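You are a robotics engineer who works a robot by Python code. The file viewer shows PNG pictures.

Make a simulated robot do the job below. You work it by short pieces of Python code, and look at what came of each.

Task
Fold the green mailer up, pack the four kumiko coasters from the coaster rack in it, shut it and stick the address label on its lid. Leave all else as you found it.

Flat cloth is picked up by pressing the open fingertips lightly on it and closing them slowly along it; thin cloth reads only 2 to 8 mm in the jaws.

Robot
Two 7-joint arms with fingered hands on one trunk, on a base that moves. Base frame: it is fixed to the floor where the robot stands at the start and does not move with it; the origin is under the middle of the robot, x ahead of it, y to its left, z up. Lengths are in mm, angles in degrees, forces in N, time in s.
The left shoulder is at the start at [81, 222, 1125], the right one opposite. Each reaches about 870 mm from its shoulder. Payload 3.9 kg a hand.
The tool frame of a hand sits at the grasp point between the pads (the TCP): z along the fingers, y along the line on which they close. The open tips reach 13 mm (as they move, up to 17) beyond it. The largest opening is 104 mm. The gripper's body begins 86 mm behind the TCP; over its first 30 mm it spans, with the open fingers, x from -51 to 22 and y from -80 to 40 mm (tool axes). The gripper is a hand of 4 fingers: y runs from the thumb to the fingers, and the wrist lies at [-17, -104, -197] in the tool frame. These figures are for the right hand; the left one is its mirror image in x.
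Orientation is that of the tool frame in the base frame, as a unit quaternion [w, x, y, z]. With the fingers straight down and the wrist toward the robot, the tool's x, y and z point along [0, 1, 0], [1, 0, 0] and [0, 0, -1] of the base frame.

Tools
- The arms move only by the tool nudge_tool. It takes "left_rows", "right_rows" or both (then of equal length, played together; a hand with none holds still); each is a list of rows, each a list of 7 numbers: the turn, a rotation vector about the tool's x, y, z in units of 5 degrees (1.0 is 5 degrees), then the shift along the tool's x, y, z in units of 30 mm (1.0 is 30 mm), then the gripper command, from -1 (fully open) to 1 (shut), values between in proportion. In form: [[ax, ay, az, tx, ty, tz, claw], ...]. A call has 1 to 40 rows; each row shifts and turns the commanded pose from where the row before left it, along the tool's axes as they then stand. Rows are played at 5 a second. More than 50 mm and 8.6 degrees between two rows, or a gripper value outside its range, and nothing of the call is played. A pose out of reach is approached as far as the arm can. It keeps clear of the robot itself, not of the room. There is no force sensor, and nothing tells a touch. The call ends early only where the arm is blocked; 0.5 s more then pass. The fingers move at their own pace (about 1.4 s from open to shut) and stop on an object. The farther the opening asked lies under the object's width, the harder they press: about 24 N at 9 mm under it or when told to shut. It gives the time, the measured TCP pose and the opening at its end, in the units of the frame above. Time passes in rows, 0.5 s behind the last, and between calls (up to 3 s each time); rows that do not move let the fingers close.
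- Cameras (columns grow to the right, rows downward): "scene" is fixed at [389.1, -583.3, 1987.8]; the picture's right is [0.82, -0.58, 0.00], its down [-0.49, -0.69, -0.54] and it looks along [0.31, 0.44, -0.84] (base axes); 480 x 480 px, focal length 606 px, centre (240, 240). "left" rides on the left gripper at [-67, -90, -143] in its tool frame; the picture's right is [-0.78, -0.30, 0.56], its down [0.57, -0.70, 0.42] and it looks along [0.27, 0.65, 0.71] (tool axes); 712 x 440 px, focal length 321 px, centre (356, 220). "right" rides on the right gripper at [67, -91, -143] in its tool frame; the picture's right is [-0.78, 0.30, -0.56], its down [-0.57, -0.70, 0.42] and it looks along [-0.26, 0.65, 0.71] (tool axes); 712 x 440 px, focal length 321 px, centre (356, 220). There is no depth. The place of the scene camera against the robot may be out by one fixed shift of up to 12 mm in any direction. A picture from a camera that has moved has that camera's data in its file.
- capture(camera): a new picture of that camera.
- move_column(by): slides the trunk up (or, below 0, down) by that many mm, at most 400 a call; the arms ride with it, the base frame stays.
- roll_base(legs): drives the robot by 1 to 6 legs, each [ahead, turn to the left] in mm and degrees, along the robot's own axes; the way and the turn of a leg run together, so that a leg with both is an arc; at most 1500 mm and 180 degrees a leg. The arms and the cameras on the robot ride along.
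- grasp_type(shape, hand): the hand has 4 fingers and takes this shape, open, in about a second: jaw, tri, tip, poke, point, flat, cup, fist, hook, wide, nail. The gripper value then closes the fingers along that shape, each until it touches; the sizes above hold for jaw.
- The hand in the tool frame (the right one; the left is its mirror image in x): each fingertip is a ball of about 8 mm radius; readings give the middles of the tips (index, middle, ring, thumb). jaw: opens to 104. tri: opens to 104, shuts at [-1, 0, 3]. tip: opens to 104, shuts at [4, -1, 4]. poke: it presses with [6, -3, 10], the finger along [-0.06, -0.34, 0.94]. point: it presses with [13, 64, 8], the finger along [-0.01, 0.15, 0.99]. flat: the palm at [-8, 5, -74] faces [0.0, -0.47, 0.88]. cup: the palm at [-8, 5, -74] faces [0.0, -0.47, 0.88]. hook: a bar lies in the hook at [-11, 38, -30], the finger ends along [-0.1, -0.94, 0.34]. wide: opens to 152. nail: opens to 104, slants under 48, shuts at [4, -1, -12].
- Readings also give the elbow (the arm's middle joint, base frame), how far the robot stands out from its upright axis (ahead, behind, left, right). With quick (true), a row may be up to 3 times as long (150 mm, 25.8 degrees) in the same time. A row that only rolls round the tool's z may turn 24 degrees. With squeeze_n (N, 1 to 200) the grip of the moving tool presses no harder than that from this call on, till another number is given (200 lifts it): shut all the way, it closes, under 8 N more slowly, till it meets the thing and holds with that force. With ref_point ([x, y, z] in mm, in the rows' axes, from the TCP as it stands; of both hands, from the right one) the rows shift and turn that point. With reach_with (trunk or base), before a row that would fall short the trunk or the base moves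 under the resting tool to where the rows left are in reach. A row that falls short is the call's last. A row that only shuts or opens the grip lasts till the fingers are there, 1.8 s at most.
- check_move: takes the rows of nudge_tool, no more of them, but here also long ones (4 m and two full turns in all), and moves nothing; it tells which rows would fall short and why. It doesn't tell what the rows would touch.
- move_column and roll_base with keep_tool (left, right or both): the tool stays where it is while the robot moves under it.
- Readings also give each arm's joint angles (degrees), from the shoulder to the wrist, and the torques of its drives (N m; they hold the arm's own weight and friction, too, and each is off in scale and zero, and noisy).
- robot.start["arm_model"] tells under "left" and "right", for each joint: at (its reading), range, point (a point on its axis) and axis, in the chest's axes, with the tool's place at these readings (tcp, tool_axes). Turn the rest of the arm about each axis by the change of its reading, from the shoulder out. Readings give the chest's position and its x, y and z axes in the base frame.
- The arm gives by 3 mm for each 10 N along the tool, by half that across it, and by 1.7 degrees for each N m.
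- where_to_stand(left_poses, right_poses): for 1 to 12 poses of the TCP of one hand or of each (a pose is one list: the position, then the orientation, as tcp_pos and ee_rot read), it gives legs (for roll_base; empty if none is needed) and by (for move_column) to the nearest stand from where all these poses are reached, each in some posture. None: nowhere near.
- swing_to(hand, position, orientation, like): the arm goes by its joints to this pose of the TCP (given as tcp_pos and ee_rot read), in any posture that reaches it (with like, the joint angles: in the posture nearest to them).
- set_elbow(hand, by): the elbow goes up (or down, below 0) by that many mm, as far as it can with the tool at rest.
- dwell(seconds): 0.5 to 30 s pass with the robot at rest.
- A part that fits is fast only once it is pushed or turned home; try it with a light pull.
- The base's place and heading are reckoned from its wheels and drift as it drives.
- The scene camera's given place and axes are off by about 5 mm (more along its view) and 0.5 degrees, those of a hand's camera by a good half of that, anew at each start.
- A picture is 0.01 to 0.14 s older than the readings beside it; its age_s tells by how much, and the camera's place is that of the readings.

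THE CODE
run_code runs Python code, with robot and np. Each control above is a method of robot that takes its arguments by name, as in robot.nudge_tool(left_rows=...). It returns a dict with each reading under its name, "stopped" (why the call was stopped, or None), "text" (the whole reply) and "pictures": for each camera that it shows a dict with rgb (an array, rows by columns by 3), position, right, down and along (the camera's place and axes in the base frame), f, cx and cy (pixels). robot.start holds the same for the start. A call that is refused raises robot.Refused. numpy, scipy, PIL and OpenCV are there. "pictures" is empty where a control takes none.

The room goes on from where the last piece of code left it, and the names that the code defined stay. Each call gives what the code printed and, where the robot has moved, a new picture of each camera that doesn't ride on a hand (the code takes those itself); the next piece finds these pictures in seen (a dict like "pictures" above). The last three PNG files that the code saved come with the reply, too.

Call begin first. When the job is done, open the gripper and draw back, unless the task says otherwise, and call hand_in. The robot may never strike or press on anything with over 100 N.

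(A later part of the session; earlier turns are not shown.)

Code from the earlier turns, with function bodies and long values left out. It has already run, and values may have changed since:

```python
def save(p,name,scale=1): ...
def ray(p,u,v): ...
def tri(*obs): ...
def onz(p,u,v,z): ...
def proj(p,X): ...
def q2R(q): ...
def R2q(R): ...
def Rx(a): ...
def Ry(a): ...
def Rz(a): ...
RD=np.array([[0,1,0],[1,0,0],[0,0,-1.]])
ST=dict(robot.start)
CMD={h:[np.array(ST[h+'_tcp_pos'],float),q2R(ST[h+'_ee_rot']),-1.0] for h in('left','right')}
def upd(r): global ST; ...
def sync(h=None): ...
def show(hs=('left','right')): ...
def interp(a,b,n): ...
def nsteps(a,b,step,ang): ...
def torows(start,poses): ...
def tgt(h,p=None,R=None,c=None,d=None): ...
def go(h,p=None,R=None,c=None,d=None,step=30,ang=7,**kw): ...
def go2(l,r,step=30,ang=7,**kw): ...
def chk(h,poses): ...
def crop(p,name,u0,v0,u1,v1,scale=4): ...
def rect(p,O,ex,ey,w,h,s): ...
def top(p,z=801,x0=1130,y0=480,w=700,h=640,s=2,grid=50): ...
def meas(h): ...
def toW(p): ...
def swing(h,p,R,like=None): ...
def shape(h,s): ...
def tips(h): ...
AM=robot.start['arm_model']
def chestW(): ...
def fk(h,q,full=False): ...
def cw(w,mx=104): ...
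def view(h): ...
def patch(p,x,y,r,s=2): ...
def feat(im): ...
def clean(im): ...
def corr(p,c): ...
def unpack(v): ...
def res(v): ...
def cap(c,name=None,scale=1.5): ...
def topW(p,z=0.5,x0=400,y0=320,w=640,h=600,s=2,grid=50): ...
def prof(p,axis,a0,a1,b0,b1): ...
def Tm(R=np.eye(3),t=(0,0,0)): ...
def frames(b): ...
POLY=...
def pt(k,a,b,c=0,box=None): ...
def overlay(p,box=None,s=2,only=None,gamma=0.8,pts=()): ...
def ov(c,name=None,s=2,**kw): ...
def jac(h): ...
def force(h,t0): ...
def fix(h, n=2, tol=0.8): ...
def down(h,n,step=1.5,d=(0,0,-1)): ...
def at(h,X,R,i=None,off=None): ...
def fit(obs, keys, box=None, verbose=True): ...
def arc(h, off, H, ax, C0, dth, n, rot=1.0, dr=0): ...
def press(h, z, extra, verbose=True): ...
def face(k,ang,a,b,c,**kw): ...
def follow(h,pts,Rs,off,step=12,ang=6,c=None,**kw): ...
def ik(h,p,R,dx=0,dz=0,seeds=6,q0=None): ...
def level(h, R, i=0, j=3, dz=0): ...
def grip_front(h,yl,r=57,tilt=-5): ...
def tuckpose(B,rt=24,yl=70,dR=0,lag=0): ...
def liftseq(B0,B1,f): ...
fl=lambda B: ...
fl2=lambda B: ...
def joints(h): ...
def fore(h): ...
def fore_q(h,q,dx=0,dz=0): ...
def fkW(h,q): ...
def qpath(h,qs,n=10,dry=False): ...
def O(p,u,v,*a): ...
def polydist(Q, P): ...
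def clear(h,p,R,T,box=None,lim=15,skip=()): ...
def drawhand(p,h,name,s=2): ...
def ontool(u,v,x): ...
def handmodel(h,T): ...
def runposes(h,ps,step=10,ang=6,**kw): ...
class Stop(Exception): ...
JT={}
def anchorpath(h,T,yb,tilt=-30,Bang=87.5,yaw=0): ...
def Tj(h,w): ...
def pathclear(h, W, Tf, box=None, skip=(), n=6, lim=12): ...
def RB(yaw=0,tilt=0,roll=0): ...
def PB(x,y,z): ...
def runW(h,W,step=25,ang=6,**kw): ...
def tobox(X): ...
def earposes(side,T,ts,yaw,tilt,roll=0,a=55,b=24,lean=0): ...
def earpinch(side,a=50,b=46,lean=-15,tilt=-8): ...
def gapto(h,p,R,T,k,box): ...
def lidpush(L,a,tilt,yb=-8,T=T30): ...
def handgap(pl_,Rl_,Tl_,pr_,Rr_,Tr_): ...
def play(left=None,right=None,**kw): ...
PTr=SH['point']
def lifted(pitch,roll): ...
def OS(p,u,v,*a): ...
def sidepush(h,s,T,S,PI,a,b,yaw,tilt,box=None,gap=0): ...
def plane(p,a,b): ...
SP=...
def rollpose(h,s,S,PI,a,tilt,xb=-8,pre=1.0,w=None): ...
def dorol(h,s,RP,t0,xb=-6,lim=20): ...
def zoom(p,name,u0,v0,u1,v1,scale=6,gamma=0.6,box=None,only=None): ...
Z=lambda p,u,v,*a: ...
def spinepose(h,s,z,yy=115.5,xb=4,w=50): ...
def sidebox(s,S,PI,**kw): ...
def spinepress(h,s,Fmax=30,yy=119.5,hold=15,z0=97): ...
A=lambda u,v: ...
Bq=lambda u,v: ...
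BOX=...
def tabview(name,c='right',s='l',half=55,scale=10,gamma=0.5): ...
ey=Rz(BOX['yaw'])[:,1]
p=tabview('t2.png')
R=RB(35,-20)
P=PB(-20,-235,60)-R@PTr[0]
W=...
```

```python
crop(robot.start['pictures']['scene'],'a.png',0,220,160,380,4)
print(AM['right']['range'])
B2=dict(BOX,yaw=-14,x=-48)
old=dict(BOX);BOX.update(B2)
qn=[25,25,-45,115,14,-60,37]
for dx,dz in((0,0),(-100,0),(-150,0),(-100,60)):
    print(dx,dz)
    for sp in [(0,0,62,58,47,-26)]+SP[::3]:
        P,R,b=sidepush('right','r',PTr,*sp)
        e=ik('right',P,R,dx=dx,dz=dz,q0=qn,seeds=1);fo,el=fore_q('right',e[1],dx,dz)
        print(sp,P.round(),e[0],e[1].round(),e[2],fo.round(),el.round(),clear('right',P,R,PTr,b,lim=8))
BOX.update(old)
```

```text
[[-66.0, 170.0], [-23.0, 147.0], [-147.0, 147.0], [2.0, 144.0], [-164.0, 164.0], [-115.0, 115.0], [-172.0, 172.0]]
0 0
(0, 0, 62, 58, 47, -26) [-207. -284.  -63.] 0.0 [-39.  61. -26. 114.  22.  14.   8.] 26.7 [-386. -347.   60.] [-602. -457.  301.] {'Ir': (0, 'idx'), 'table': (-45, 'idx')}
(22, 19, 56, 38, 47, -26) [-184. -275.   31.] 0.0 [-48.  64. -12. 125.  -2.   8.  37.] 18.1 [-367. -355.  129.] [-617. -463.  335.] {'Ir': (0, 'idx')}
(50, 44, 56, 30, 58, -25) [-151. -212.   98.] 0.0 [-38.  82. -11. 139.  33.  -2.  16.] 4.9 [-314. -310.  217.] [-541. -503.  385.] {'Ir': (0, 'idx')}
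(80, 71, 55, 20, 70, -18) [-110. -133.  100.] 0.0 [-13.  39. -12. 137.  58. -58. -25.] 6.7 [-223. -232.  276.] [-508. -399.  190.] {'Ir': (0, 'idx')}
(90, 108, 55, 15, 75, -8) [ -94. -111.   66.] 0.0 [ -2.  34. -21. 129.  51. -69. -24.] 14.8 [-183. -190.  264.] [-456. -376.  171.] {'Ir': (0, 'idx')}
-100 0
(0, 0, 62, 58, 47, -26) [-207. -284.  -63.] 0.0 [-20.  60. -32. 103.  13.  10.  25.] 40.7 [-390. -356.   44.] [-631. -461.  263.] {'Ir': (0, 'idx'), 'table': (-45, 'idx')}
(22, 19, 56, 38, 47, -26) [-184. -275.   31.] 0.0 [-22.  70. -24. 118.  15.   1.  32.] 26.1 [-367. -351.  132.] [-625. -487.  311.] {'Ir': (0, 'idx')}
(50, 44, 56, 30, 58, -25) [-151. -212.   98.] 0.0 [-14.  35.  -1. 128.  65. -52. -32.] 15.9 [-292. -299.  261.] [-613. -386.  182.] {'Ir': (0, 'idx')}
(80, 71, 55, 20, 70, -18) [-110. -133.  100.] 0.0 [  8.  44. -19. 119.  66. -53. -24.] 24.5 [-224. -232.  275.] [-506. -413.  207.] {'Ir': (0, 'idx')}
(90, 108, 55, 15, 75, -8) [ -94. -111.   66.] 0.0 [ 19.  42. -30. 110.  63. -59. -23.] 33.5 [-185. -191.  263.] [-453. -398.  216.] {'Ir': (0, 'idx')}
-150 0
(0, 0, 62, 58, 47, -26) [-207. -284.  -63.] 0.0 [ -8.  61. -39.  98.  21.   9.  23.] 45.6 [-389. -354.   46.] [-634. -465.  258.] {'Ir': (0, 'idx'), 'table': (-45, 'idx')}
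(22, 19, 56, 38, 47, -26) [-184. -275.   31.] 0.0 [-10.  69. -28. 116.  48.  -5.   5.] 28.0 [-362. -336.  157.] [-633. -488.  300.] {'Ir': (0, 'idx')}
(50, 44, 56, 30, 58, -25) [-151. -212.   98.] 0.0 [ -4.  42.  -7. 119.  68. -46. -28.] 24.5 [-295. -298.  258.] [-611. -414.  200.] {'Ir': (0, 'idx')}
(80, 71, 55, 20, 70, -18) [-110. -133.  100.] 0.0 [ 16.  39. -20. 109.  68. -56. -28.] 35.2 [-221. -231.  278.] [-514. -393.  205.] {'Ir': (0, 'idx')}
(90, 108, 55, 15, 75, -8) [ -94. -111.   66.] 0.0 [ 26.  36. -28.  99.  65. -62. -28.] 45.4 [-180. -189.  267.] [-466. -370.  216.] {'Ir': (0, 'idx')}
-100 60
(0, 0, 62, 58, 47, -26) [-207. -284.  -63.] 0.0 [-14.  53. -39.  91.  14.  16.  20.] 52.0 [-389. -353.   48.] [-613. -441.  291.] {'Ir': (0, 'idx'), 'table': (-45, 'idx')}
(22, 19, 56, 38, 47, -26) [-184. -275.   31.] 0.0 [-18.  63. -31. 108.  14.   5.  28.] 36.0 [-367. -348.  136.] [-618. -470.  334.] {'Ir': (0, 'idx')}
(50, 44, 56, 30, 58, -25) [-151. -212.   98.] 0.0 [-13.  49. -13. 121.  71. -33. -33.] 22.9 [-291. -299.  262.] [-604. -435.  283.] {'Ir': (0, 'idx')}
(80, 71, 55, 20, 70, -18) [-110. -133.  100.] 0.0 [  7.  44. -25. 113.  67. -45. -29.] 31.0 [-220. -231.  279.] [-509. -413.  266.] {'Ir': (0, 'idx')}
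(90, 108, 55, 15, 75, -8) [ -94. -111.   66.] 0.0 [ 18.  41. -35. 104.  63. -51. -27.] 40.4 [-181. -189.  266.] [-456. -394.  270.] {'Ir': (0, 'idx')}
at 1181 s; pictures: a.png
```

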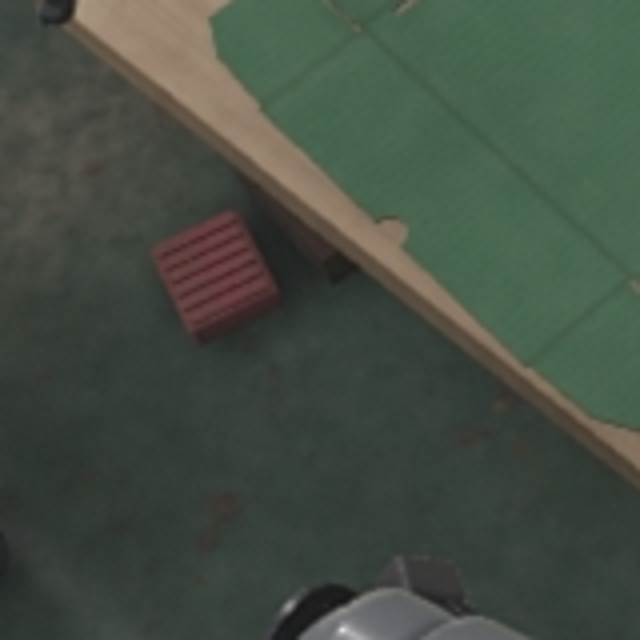

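```python
sync()
go2(tgt('left',d=[0,0,30]),tgt('right',d=[0,0,40]))
upd(robot.roll_base(legs=[[-100,0]]));sync();show()
R=RB(40,-20);P=PB(-20,-235,90)-R@PTr[0]
e=ik('right',P,R,q0=[-14,35,-1,120,60,-40,-20],seeds=1);print(e)
try:
    r=swing('right',P,R,like=e[1]);print(r['text'][:300])
except Exception as ex: print(ex)
show()
```

```text
STOPPED None  ['right hand out of reach, approached as far as the arm can: row 2 (row 2: joint 7 at its end (1 is at the shoulder); short by 21.0 mm and 1.0 degrees)']
left p [-17.3 112.6 152.7] err [-1.5 -1.3 -0.8] rerr [ 0.1 -0.   0. ] w 49.6 q [ 43.2  56.4 -39.3 107.  100.3 -74.1 -49.2]
right p [-125.2 -264.   107.2] err [ -0.6   1.4 -19. ] rerr [-0.3 -0.4  0. ] w 95.9 q [ 27.  111.3 -71.6 127.  -91.2 -14.1 173.4]
t 1181.6 stopped None
Traceback (most recent call last):
  File "code178", line 3, in <module>
    go2(tgt('left',d=[0,0,30]),tgt('right',d=[0,0,40]))
    ~~~^^^^^^^^^^^^^^^^^^^^^^^^^^^^^^^^^^^^^^^^^^^^^^^^
  File "code3", line 57, in go2
    return play(left=interp(CMD['left'],l,n),right=interp(CMD['right'],r,n),**kw)
  File "code117", line 12, in play
    print('STOPPED',r['stopped'],head,[l for l in r['text'].split('\n') if 'short' in l]);show();sync();raise Stop(r['stopped'])
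                                                                                                        ^^^^^^^^^^^^^^^^^^^^^^^^
Stop: None
at 1182 s; pictures: scene
```

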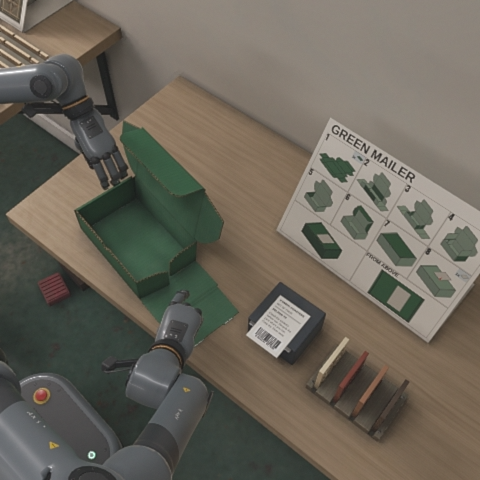

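```python
upd(robot.roll_base(legs=[[-100,0]]));sync();show()
R=RB(40,-15);P=PB(-20,-235,130)-R@PTr[0]
e=ik('right',P,R,q0=[-14,35,-1,120,60,-40,-20],seeds=1);print(e)
try:
    r=swing('right',P,R,like=e[1]);print(r['text'][:300])
except Exception as ex: print(ex)
show()
```

```text
left p [-115.   115.5  152.8] err [0. 0. 0.] rerr [0. 0. 0.] w 49.6 q [ 43.2  56.4 -39.3 107.  100.3 -74.1 -49.2]
right p [-221.1 -262.8  106. ] err [0. 0. 0.] rerr [0. 0. 0.] w 95.9 q [ 27.  111.2 -71.6 126.9 -91.4 -14.1 173.6]
t 1183.4 stopped None
(0.0, array([ -8.1,  36.3,   2.1, 126.3,  53.3, -62. , -15.7]), 17.7)
time_s: 1187.2
left_tcp_pos: [532.6, 251.3, 953.2]
left_ee_rot: [0.017, 0.999, 0.031, 0.0]
left_gripper_width: 49.6
left_shape: jaw
left_fingertips: [[-9.8, 32.5, 4.8], [11.3, 32.8, 4.2], [31.5, 31.3, -0.3], [0.4, -34.0, 3.7]]
left_joint angles: [43.3, 56.6, -39.5, 107.0, 100.4, -73.9, -49.2]
left_j
left p [-116.1  116.4  153.2] err [-1.2  0.9  0.4] rerr [-0.  -0.1  0. ] w 49.6 q [ 43.3  56.6 -39.5 107.  100.4 -73.9 -49.2]
right p [-123.3 -272.4  115.7] err [0. 0. 0.] rerr [0. 0. 0.] w 95.9 q [ -8.1  38.    1.7 125.9  54.1 -60.6 -15.2]
t 1187.2 stopped None
at 1187 s; pictures: scene
```

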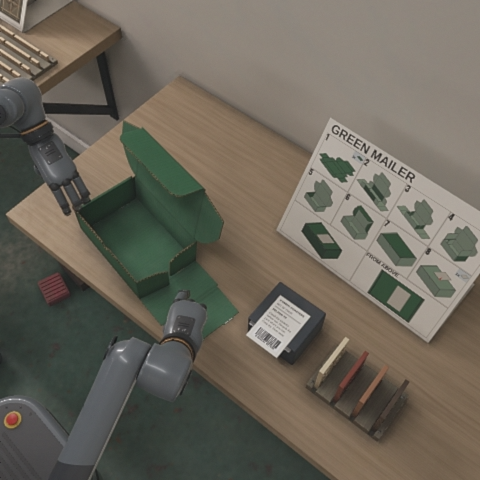

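```python
print(ST['right_fingertips'],ST['right_shape'],CMD['right'][2])
T=np.array(ST['right_fingertips'])
R=RB(30,-5);P=PB(10,-240,9.2)-R@T[0]
print(clear('right',P,R,T))
go('right',p=P+[0,0,40],R=R);go('right',p=P+[0,0,8],step=10);fix('right');print(tips('right').round(1))
pr=ov('right');ps=ov('scene')
```

```text
[[13.7, 63.4, -0.2], [-11.8, -8.0, -55.6], [-30.2, -9.1, -60.7], [18.6, 30.3, -25.5]] point -1.0
{'Ir': (0, 'idx'), 'table': (3, 'idx')}
[[ -51.3 -238.2   14.7]
 [-111.2 -291.4   63.7]
 [-105.4 -308.9   68.7]
 [ -85.6 -247.4   37. ]]
at 1190 s; pictures: scene, right.png, scene.png
```

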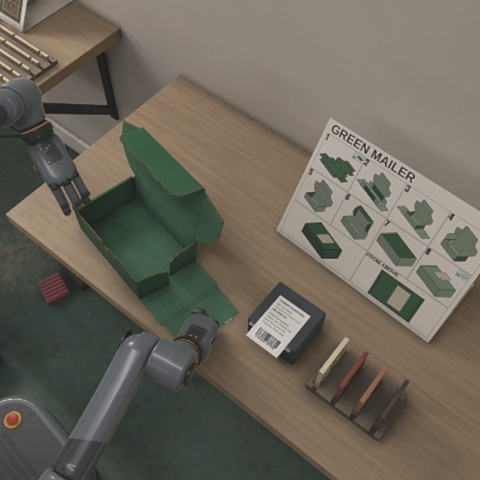

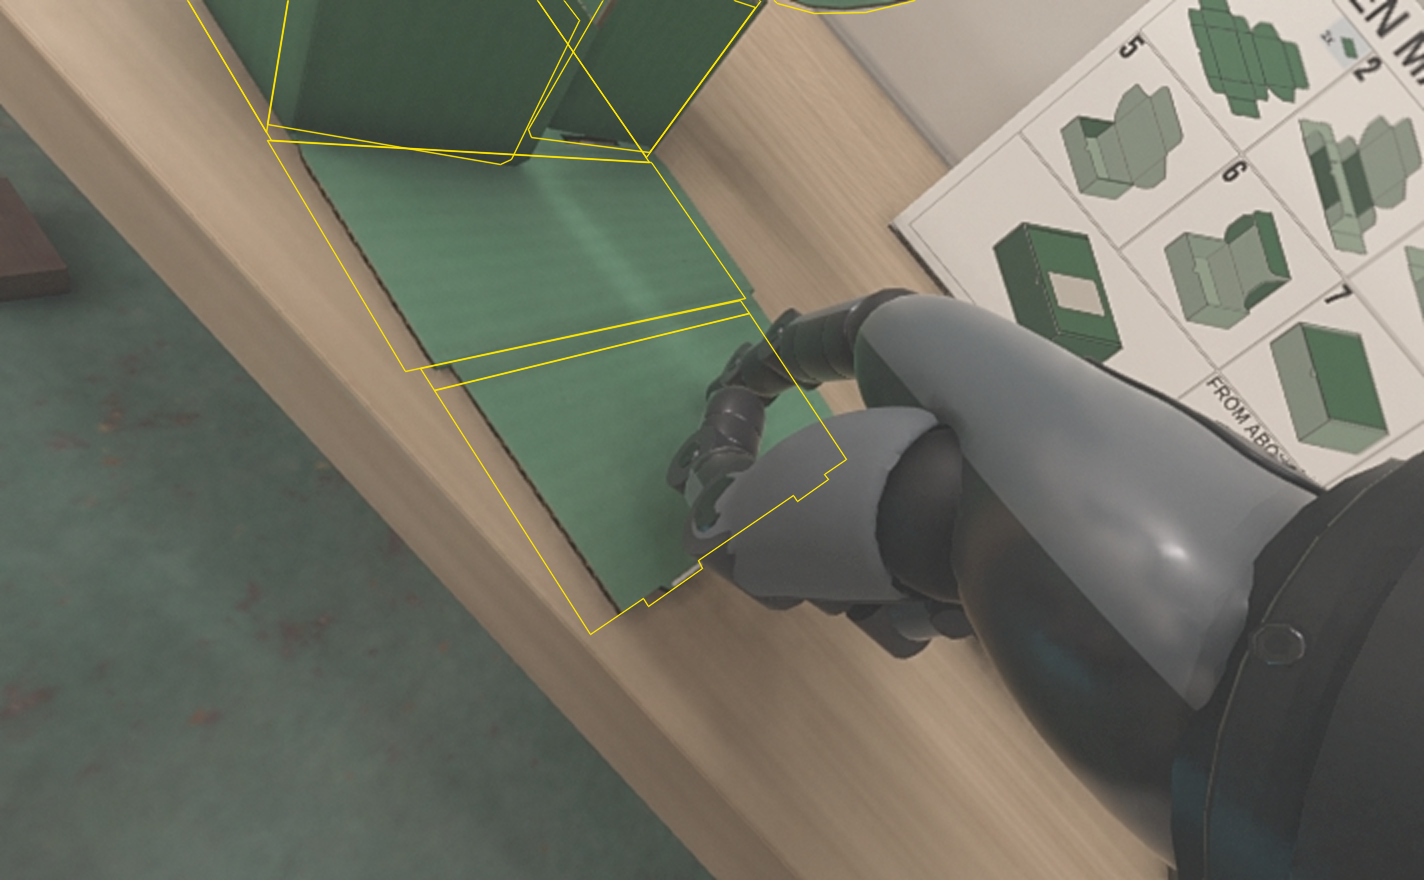

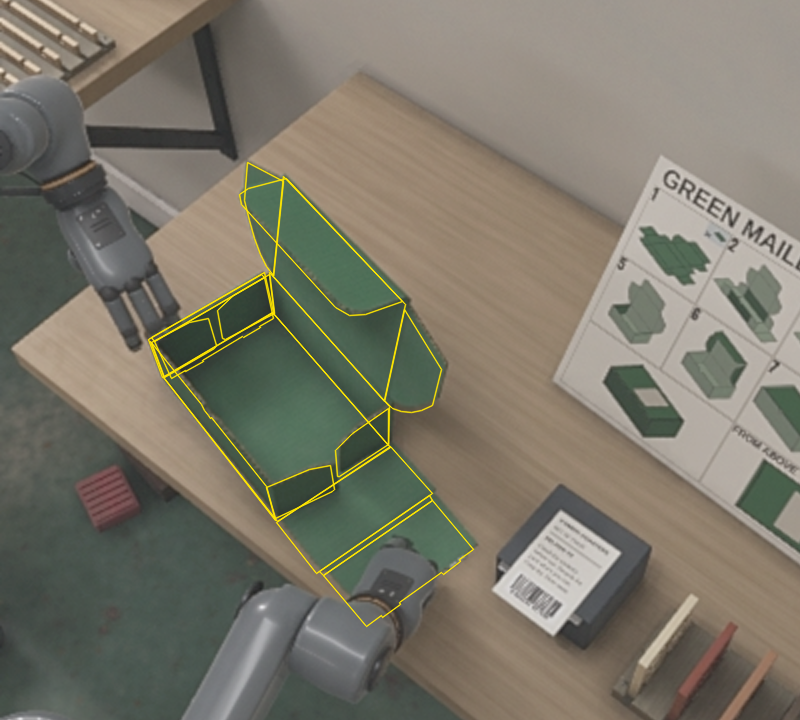

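```python
sync('right');t0=np.array(ST['right_joint torques'])
z=tips('right')[0,2]
go('right',d=[0,0,9.2-z-2.5],step=3);print(tips('right')[0].round(1),force('right',t0))
ex=Rz(BOX['yaw']-4)[:,0]
go('right',d=-ex*46,step=6);print(tips('right')[0].round(1),force('right',t0))
go('right',d=[0,0,70],step=12)
pr=ov('right');ps=ov('scene')
```

```text
[ -50.3 -238.7    6.9] [2.7 0.2 1.2]
[ -95.1 -229.5    6.8] [ 9.6 -0.8  0.7]
at 1195 s; pictures: scene, right.png, scene.png
```

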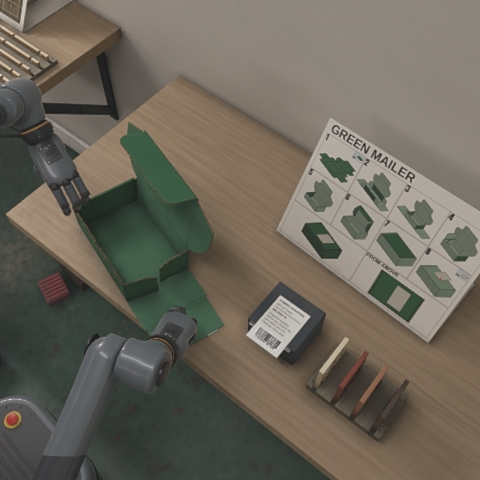

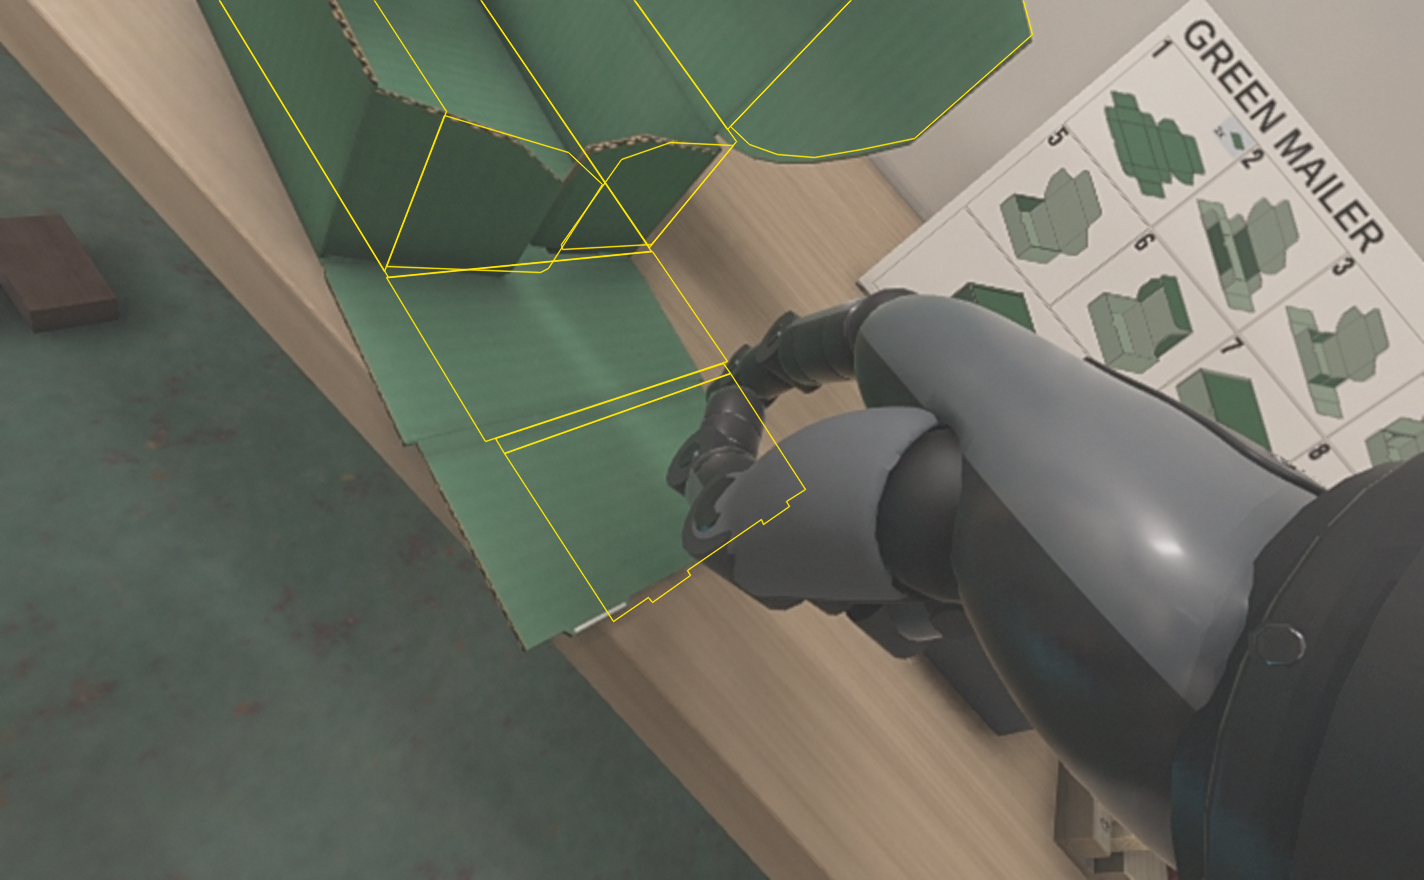

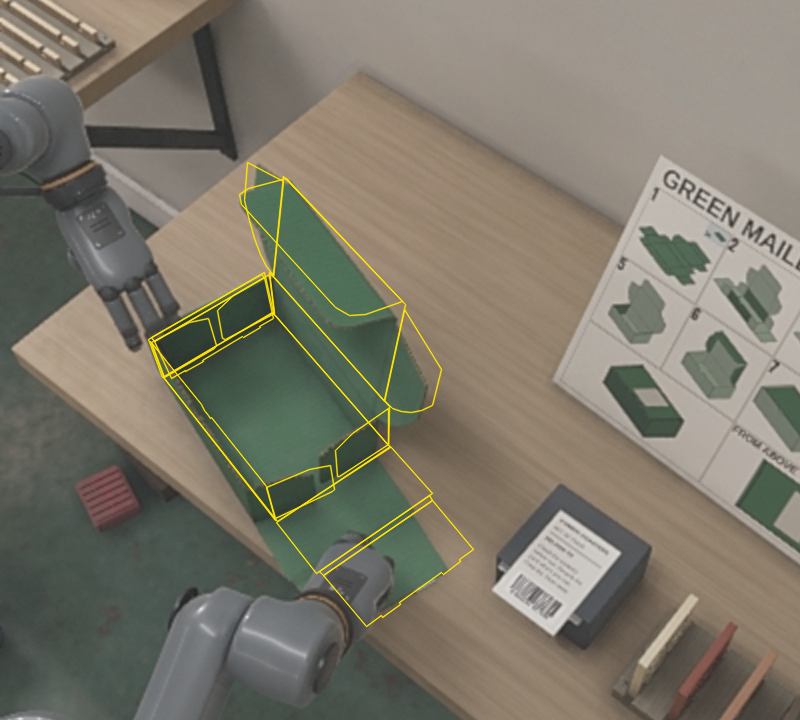

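```python
obs=[O(pr,325,257,'Sr',0,-77.5),O(pr,405,445,'Sr',77.2,-77.5),O(pr,525,651,'Ir',74.8,-71),O(pr,377,89,'F',76.5,118),O(pr,636,250,'floor',76.6,-120.8),O(pr,722,147,'B',77.2,-118)]
BOX=fit(obs,['x','y','yaw','F','B'])
E=[onz(pr,u/2,v/2,-2) for u,v in((20,45),(360,370),(600,625),(850,878))];print(np.round(E),tobox(E).round())
print(pt('Ir',74.8,-71))
T=Tj('left',60)
for tilt in(-30,-35):
    A=anchorpath('left',T,20,tilt=tilt,Bang=88)
    pathclear('left',[[p,R,60] for p,R in A],lambda w:Tj('left',w));print(tobox(A[-1][0]+T@A[-1][1].T).round())
pl=ov('left');ps=ov('scene')
```

```text
{'x': -42.3, 'y': 4.9, 'yaw': -11.9, 'F': 91.7, 'B': 83.9} res [-1.5  3.2  0.9 -1.8  1.  -1.2  0.6 -2.8 -2.5  5.3 -0.2  0.6]
[[-182.    5.   -2.]
 [-156. -142.   -2.]
 [-142. -265.   -2.]
 [-123. -399.   -2.]] [[-136.  -28.   -2.]
 [ -81. -167.   -2.]
 [ -42. -284.   -2.]
 [   4. -412.   -2.]]
[-169.5 -254.2   -0.5]
[-29.  23. 112.] {} ik 0.0 34.4 fore [-236.   38.  192.] elb [-489.  262.  139.]
[-16.  21.  67.] {} ik 0.0 24.7 fore [-222.   31.  151.] elb [-508.  217.  133.]
[-12.  20.  40.] {'floor': (9, 'thumb')} ik 0.0 28.3 fore [-219.   37.  117.] elb [-499.  234.  135.]
[-5. 18. 37.] {'floor': (6, 'thumb'), 'B': (4, 'idx')} ik 0.0 28.4 fore [-212.   37.  113.] elb [-491.  233.  137.]
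[-5. 18. 32.] {'floor': (1, 'thumb'), 'B': (3, 'idx'), 'table': (4, 'thumb')} ik 0.0 28.5 fore [-212.   38.  108.] elb [-491.  234.  137.]
[[69. 10. 47.]
 [68. 32. 47.]
 [67. 54. 51.]
 [ 2. 20. 10.]]
[-28.  23. 115.] {} ik 0.0 32.6 fore [-240.   41.  174.] elb [-504.  255.  135.]
[-15.  20.  70.] {} ik 0.0 24.3 fore [-227.   36.  131.] elb [-518.  216.  131.]
[-11.  20.  43.] {'floor': (9, 'thumb')} ik 0.0 24.1 fore [-224.   40.  100.] elb [-516.  215.  132.]
[-3. 18. 40.] {'floor': (6, 'thumb'), 'B': (4, 'idx'), 'L': (12, 'mid')} ik 0.0 24.1 fore [-216.   40.   96.] elb [-508.  215.  133.]
[-3. 18. 35.] {'floor': (1, 'thumb'), 'B': (4, 'idx'), 'L': (12, 'mid'), 'table': (4, 'thumb'), 'F': (10, 'palm')} ik 0.0 24.0 fore [-216.   41.   90.] elb [-508.  215.  133.]
[[69. 10. 53.]
 [68. 32. 53.]
 [67. 54. 56.]
 [ 6. 20. 10.]]
at 1195 s; pictures: left.png, scene.png
```

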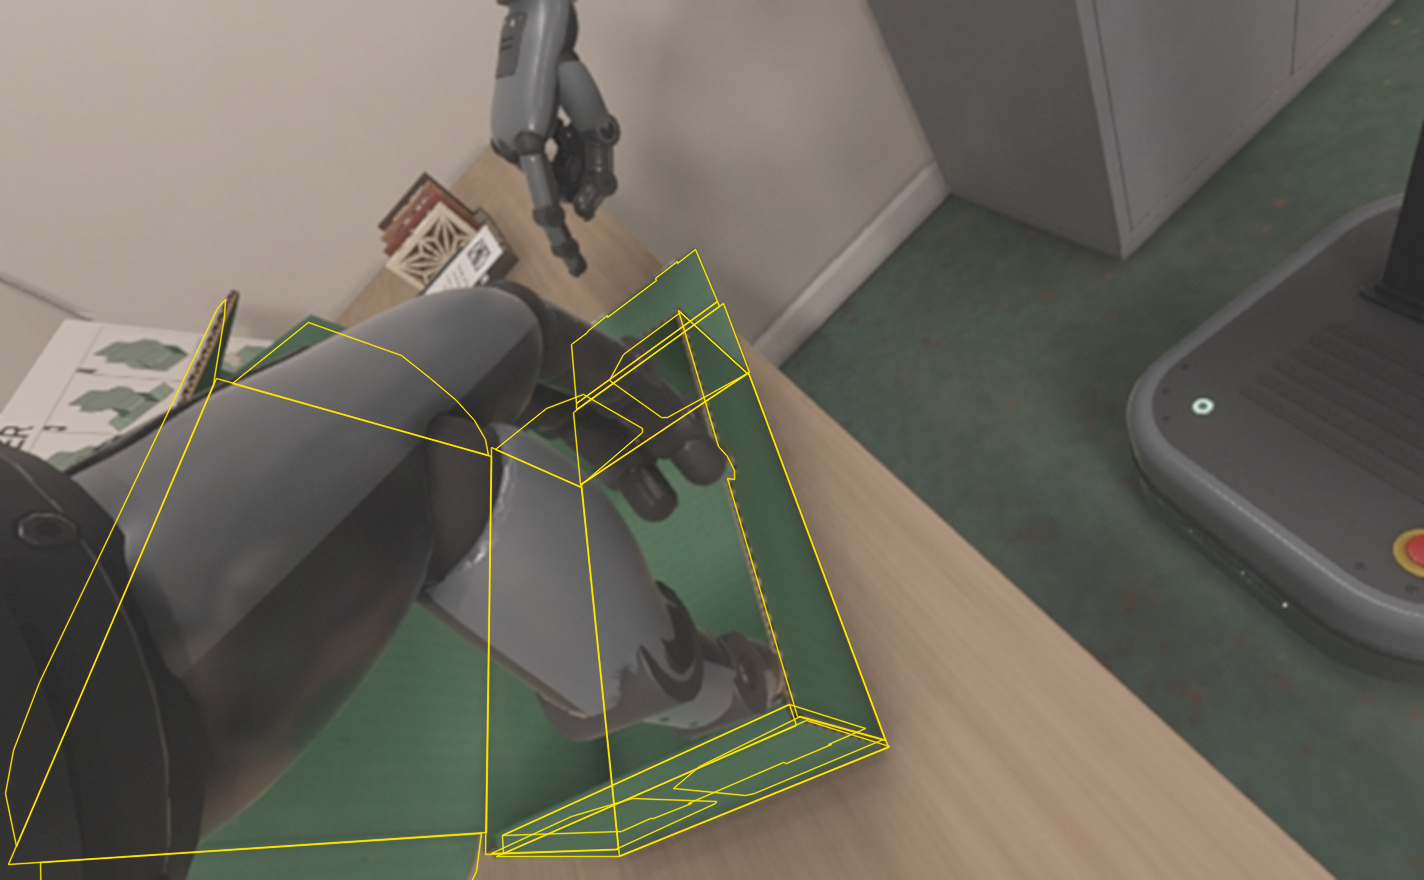

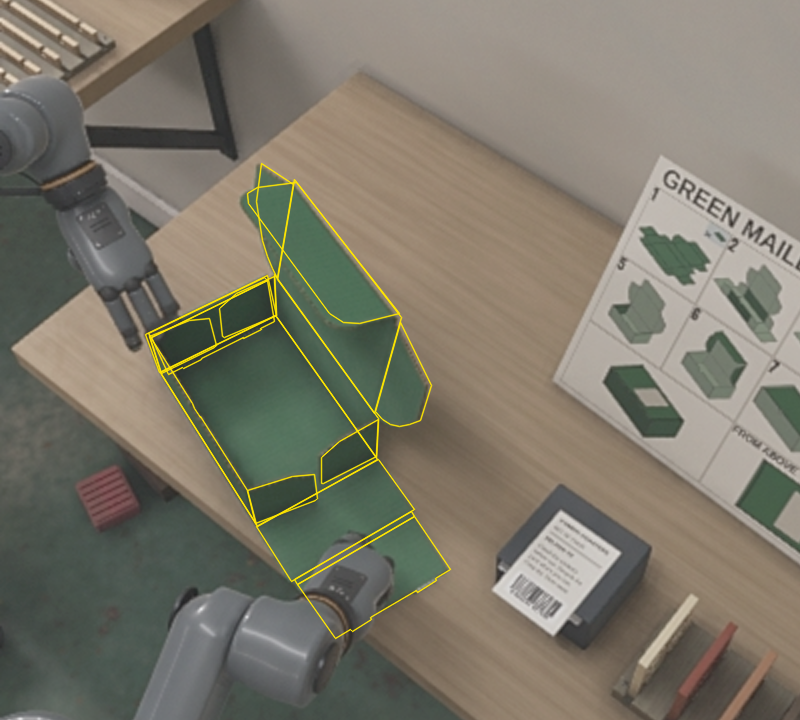

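```python
BOX.update(F=90.5,B=85.5)
sync()
T=Tj('left',56);A=anchorpath('left',T,15,tilt=-28,Bang=91)
W=[[CMD['left'][0],CMD['left'][1],50],[PB(-80,70,160),RB(-45,-10),56],[PB(-50,20,150),RB(0,-22),56]]+[[p,R,56] for p,R in A[:5]]
pathclear('left',W,lambda w:Tj('left',w))
runW('left',W[1:4],step=30);runW('left',W[4:],step=12);fix('left');print(tobox(tips('left')).round(1))
sync('left');tl0=np.array(ST['left_joint torques'])
z=tips('left')[3,2]
go('left',d=[0,0,9.2-z-4],step=3);print(force('left',tl0),tips('left')[3])
go('left',d=[0,0,-7],step=3);print(force('left',tl0),tobox(tips('left')).round(1));show()
pl=ov('left')
```

```text
[-106.   90.  160.] {} ik 0.0 20.6 fore [-216.  177.  339.] elb [-436.  421.  242.]
[-87.  35. 150.] {} ik 0.0 24.2 fore [-280.   46.  258.] elb [-482.  300.  149.]
[-80.  29. 155.] {} ik 0.0 25.5 fore [-284.   46.  239.] elb [-487.  307.  149.]
[-31.  19. 110.] {} ik 0.0 37.2 fore [-235.   35.  195.] elb [-475.  274.  145.]
[-19.  16.  65.] {} ik 0.0 28.0 fore [-222.   28.  153.] elb [-496.  232.  135.]
[-15.  15.  38.] {'floor': (9, 'thumb')} ik 0.0 26.6 fore [-218.   29.  125.] elb [-498.  225.  135.]
[-7. 14. 35.] {'floor': (6, 'thumb'), 'B': (5, 'mid'), 'L': (12, 'mid')} ik 0.0 26.9 fore [-211.   29.  120.] elb [-490.  226.  137.]
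[[67.1  5.4 46.2]
 [68.7 26.2 47.9]
 [66.7 47.6 51.2]
 [ 4.1 15.2 14.2]]
[-2.2  1.6 10.7] [-36.6  19.5  12. ]
[-2.9  3.9 19.5] [[63.   5.  42.3]
 [64.6 25.8 44. ]
 [62.7 47.2 47.2]
 [ 2.9 14.5 13.6]]
left p [-9.  13.5 31. ] err [-4.1  0.7 12.3] rerr [-0.   0.3 -0.3] w 53.9 q [ 21.   21.6 -50.4  86.9 -27.7 -41.5  68.6]
right p [-153.1 -264.8   70.8] err [-4.3 -1.4 -0.9] rerr [-0.  -0.   0.2] w 95.8 q [-10.2  34.8  -6.5 127.   34.9 -65.4  -0.4]
t 1205.4 stopped None
at 1205 s; pictures: scene, left.png
```

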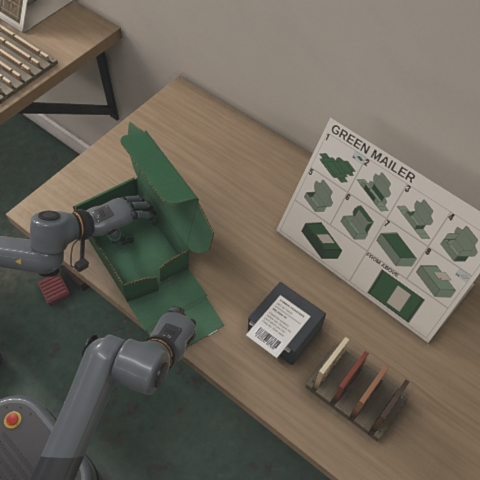

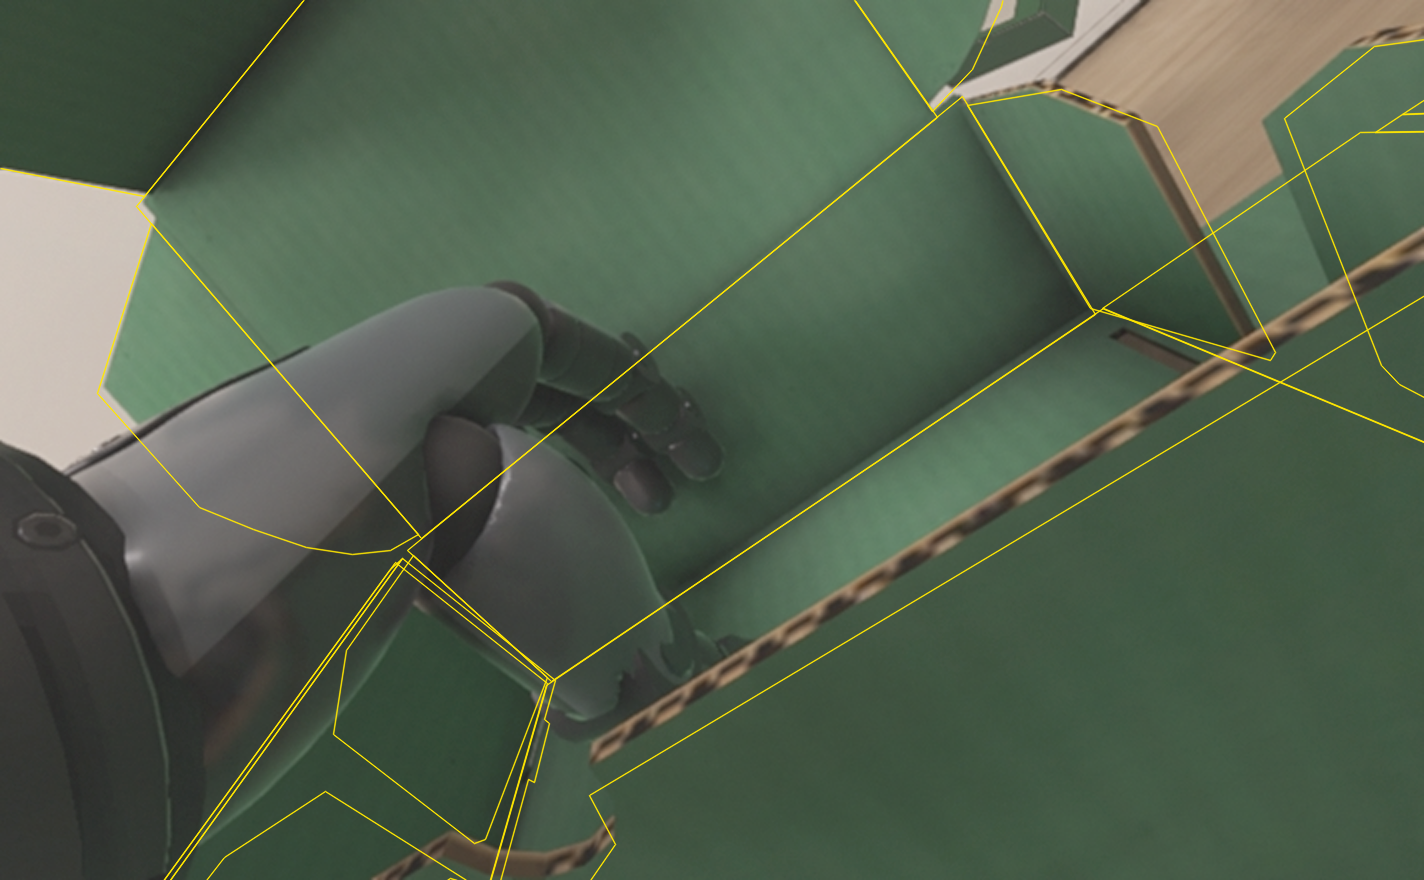

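```python
T=np.array(ST['right_fingertips']);PTr2=T.copy()
SPr=[(0,0,63,62,35,-42),(5,4,62,61,36,-41),(10,8,61,58,38,-38),(16,14,58,50,42,-32)]+SP[:9]+[(90,114,54,10,78,0)]
Q=[sidepush('right','r',T,*sp,gap=(4 if i==0 else 0)) for i,sp in enumerate(SPr)]
def edgegap(P,R,T):
    S=handmodel('right',T);X=S[:,:3]@R.T+P
    xe=np.interp(X[:,1],[-400,-265,-142,5],[-123,-142,-156,-182]);dx=np.maximum(0,(xe-X[:,0])*0.99);dz=np.maximum(0,np.maximum(X[:,2]+2,-36-X[:,2]))
    return round((np.hypot(dx,dz)-S[:,3]).min())
qq=ST['right_joint angles']
pl_,Rl_=meas('left');Tl_=np.array(ST['left_fingertips'])
for sp,(P,R,b) in zip(SPr,Q):
    e=ik('right',P,R,q0=qq,seeds=1);qq=e[1];fo,el=fore_q('right',e[1]);c=clear('right',P,R,T,b,lim=8);c.pop('table',0)
    print(sp,tobox(P+R@T[0]).round(),e[0],e[1].round(),e[2],fo.round(),edgegap(P,R,T),c,handgap(pl_,Rl_,Tl_,P,R,T))
```

```text
(0, 0, 63, 62, 35, -42) [ -62. -268.  -28.] 0.0 [-27.  10.  11. 104. 100. -39. -92.] 32.7 [-369. -369.   67.] 5 {'Ir': (4, 'idx')} 239
(5, 4, 62, 61, 36, -41) [ -61. -269.   -4.] 0.0 [-28.  12.   9. 109.  95. -37. -84.] 35.0 [-368. -366.   95.] 5 {'Ir': (0, 'idx')} 229
(10, 8, 61, 58, 38, -38) [ -58. -268.   12.] 0.0 [-29.  16.   8. 114.  88. -37. -73.] 30.5 [-362. -360.  122.] 9 {'Ir': (0, 'idx')} 223
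(16, 14, 58, 50, 42, -32) [ -50. -262.   35.] 0.0 [-26.  20.   7. 119.  74. -42. -57.] 25.5 [-343. -351.  161.] 28 {'Ir': (0, 'idx')} 211
(22, 19, 56, 38, 47, -26) [ -38. -253.   55.] 0.0 [-21.  24.   6. 120.  68. -50. -47.] 23.8 [-315. -348.  198.] 48 {'Ir': (0, 'idx')} 201
(30, 26, 56, 36, 50, -26) [ -36. -233.   83.] 0.0 [-18.  23.   7. 123.  66. -55. -44.] 21.1 [-305. -337.  224.] 77 {'Ir': (0, 'idx')} 178
(40, 35, 56, 33, 54, -26) [ -33. -207.  107.] 0.0 [-14.  21.   7. 124.  64. -61. -43.] 20.1 [-289. -325.  247.] 100 {'Ir': (0, 'idx')} 154
(50, 44, 56, 30, 58, -25) [ -30. -178.  122.] 0.0 [ -8.  17.   6. 124.  61. -68. -42.] 20.4 [-269. -306.  266.] 116 {'Ir': (0, 'idx')} 131
(60, 53, 55, 27, 62, -24) [ -27. -147.  128.] 0.0 [ -3.  14.   4. 122.  58. -73. -42.] 22.5 [-247. -285.  276.] 121 {'Ir': (0, 'idx')} 110
(70, 62, 55, 24, 66, -21) [ -24. -116.  126.] 0.0 [  2.  14.   0. 119.  56. -76. -40.] 25.4 [-224. -259.  284.] 120 {'Ir': (0, 'idx')} 93
(80, 71, 55, 20, 70, -18) [-20. -88. 117.] 0.0 [  7.  15.  -4. 114.  54. -77. -40.] 30.0 [-199. -234.  284.] 111 {'Ir': (0, 'idx')} 70
(88, 81, 55, 18, 72, -14) [-18. -67. 102.] 0.0 [ 11.  15.  -7. 110.  51. -78. -39.] 33.6 [-182. -207.  282.] 96 {'Ir': (0, 'idx')} 50
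(90, 94, 55, 16, 74, -10) [-16. -60.  87.] 0.0 [ 14.  15. -10. 107.  50. -80. -38.] 35.1 [-167. -193.  279.] 81 {'Ir': (0, 'idx')} 46
(90, 114, 54, 10, 78, 0) [-10. -62.  67.] 0.0 [ 21.  17. -14. 100.  48. -86. -37.] 29.4 [-138. -170.  286.] 61 {'Ir': (0, 'idx')} 50
at 1205 s; pictures: none, as the robot has not moved
```

```python
P,R,b=sidepush('right','r',T,0,0,64,64,35,-42,gap=5);print(tobox(P+R@T[0]),edgegap(P,R,T))
ex=Rz(BOX['yaw'])[:,0];ey=Rz(BOX['yaw'])[:,1];back=-ex*30-ey*14
sync('right')
runposes('right',[[P+back+[0,0,90],R],[P+back,R]],step=20);fix('right');print(tobox(tips('right'))[0])
tr0=np.array(ST['right_joint torques'])
runposes('right',[[P,R]],step=5);print(tobox(tips('right'))[0],force('right',tr0))
pr=ov('right');show()
```

```text
[ -64.  -269.   -27.7] 8
[ -95.2 -283.6  -28.6]
[ -62.5 -269.   -29.9] [-3.2 -0.4  0.4]
left p [-7.  13.  31.6] err [-2.2  0.2 12.9] rerr [ 0.1  0.4 -0.3] w 54.6 q [ 21.1  21.6 -50.4  86.8 -27.8 -41.4  68.7]
right p [-196.2 -274.9  -71.5] err [ 1.4 -0.3 -2.1] rerr [-0.1  0.  -0.1] w 95.8 q [-17.1  56.4 -39.  102.5  58.9  27.3 -20.1]
t 1212.4 stopped None
at 1212 s; pictures: scene, right.png
```

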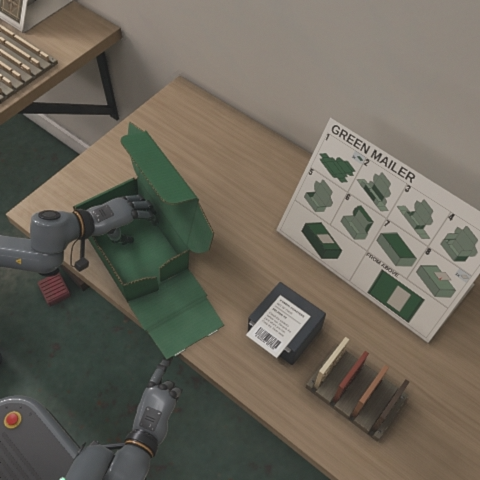

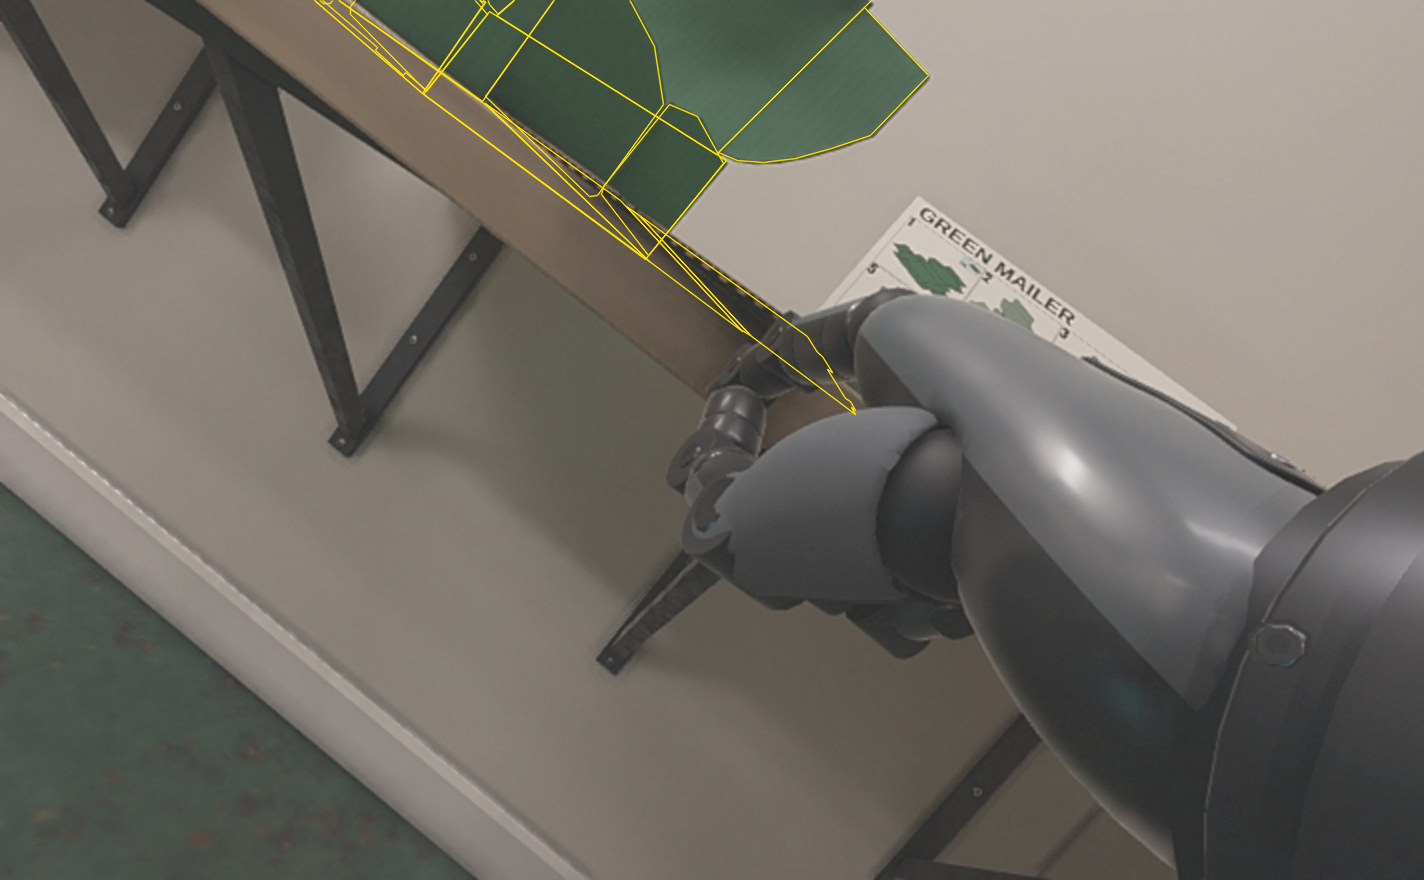

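```python
for (P,R,b),sp in zip(Q[1:5],SPr[1:5]):
    runposes('right',[[P,R]],step=6);print(sp,tobox(tips('right'))[0].round(),force('right',tr0),np.round(ST['right_joint angles']))
pr=ov('right',box=b);ps=ov('scene',box=b)
```

```text
(5, 4, 62, 61, 36, -41) [ -61. -271.   -6.] [-1.3  0.3 -1.1] [-20.  59. -34. 108.  61.  23. -21.]
(10, 8, 61, 58, 38, -38) [ -57. -268.   12.] [-1.  -0.3 -2.6] [-22.  61. -30. 113.  63.  16. -22.]
(16, 14, 58, 50, 42, -32) [ -46. -262.   33.] [-1.7  0.4 -1.7] [-23.  63. -22. 118.  65.   2. -21.]
(22, 19, 56, 38, 47, -26) [ -38. -251.   50.] [-5.   0.  -2.7] [-19.  69. -20. 121.  70.  -8. -19.]
at 1219 s; pictures: scene, right.png, scene.png
```

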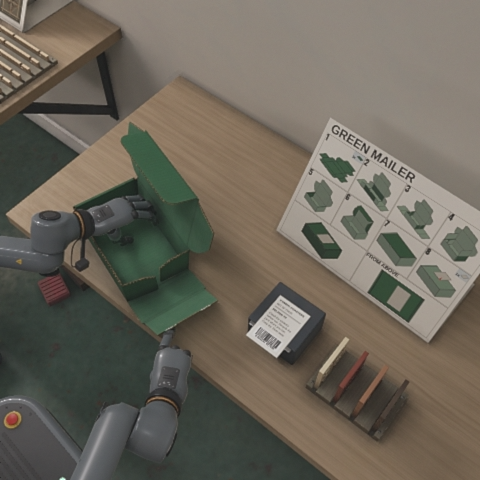

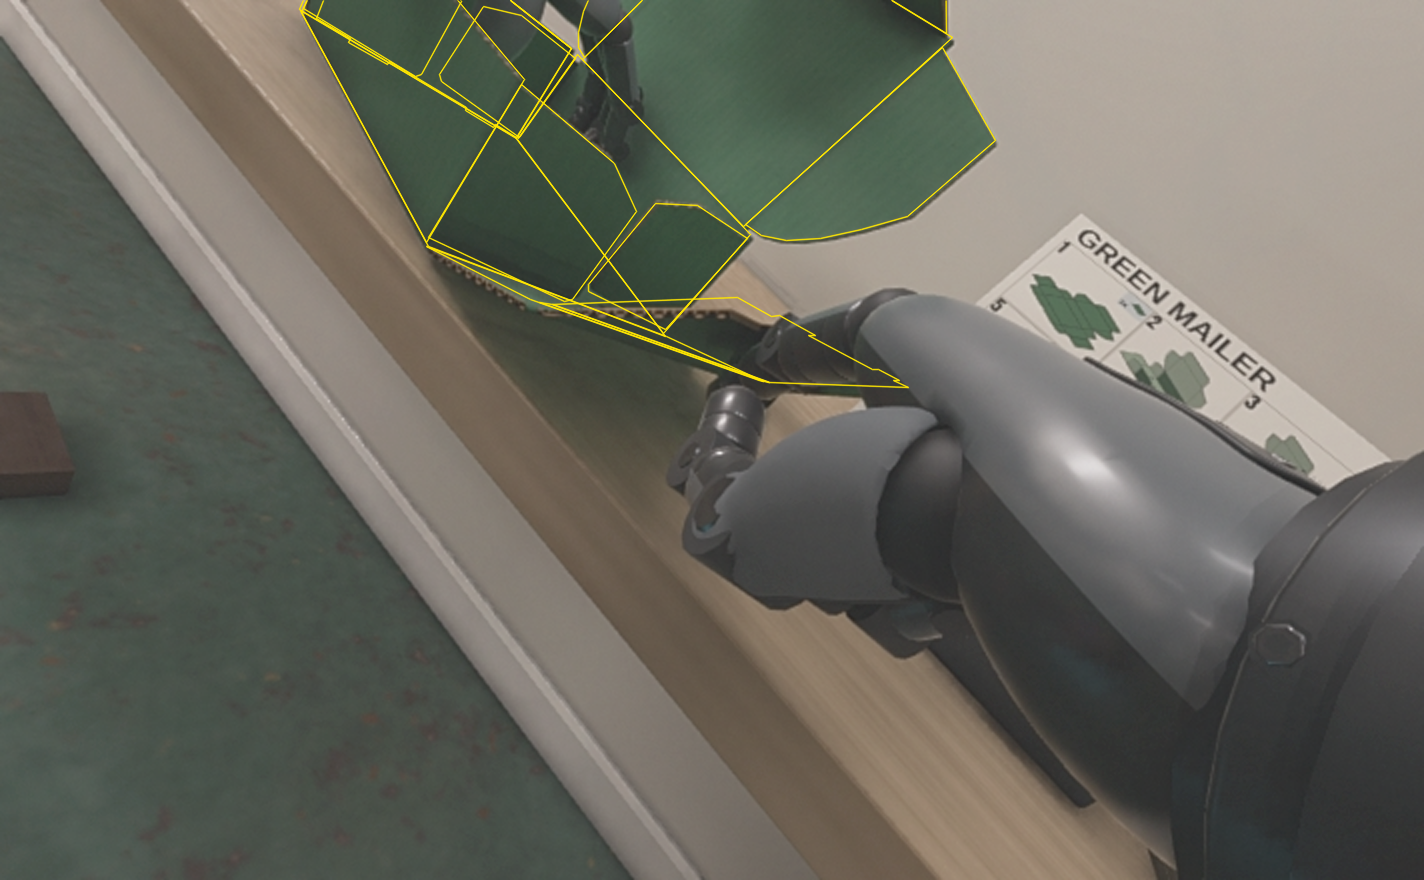

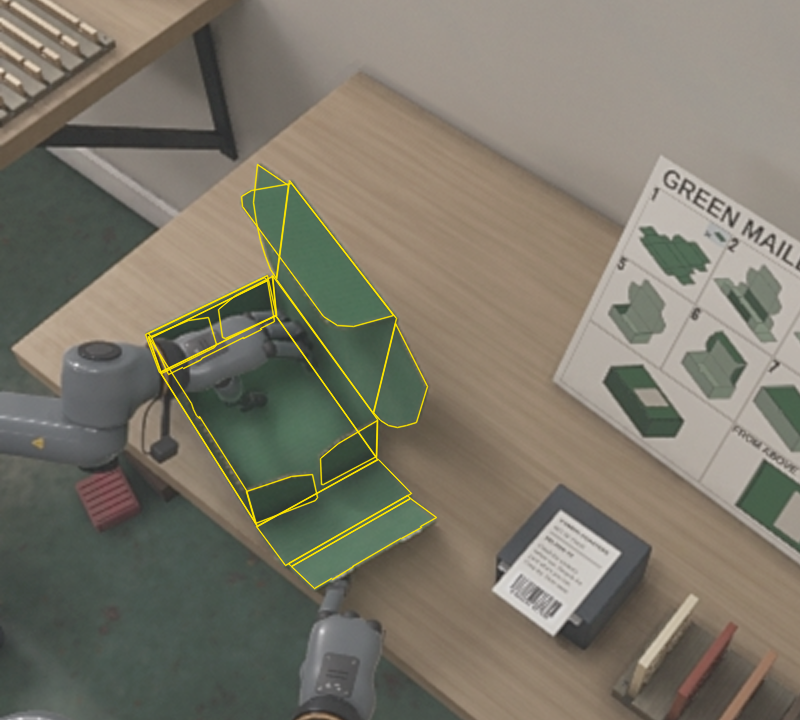

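```python
for (P,R,b),sp in zip(Q[5:10],SPr[5:10]):
    runposes('right',[[P,R]],step=7);print(sp,tobox(tips('right'))[0].round(),force('right',tr0),np.round(ST['right_joint angles']))
pr=ov('right',box=b);pl=ov('left',box=b);ps=ov('scene',box=b)
```

```text
(30, 26, 56, 36, 50, -26) [ -33. -232.   80.] [-3.   2.3 -5. ] [-15.  73. -20. 124.  74.  -9. -19.]
(40, 35, 56, 33, 54, -26) [ -30. -206.  104.] [-4.7  1.7 -5.5] [-10.  75. -22. 125.  78. -12. -20.]
(50, 44, 56, 30, 58, -25) [ -26. -177.  119.] [-2.9  3.2 -7.4] [ -3.  74. -24. 125.  79. -18. -20.]
(60, 53, 55, 27, 62, -24) [ -26. -145.  128.] [-3.5  1.8 -7.4] [  4.  72. -28. 124.  79. -23. -20.]
(70, 62, 55, 24, 66, -21) [ -23. -116.  126.] [-7.7 -3.1 -5.7] [ 13.  67. -32. 121.  79. -30. -20.]
at 1227 s; pictures: scene, right.png, left.png, scene.png
```

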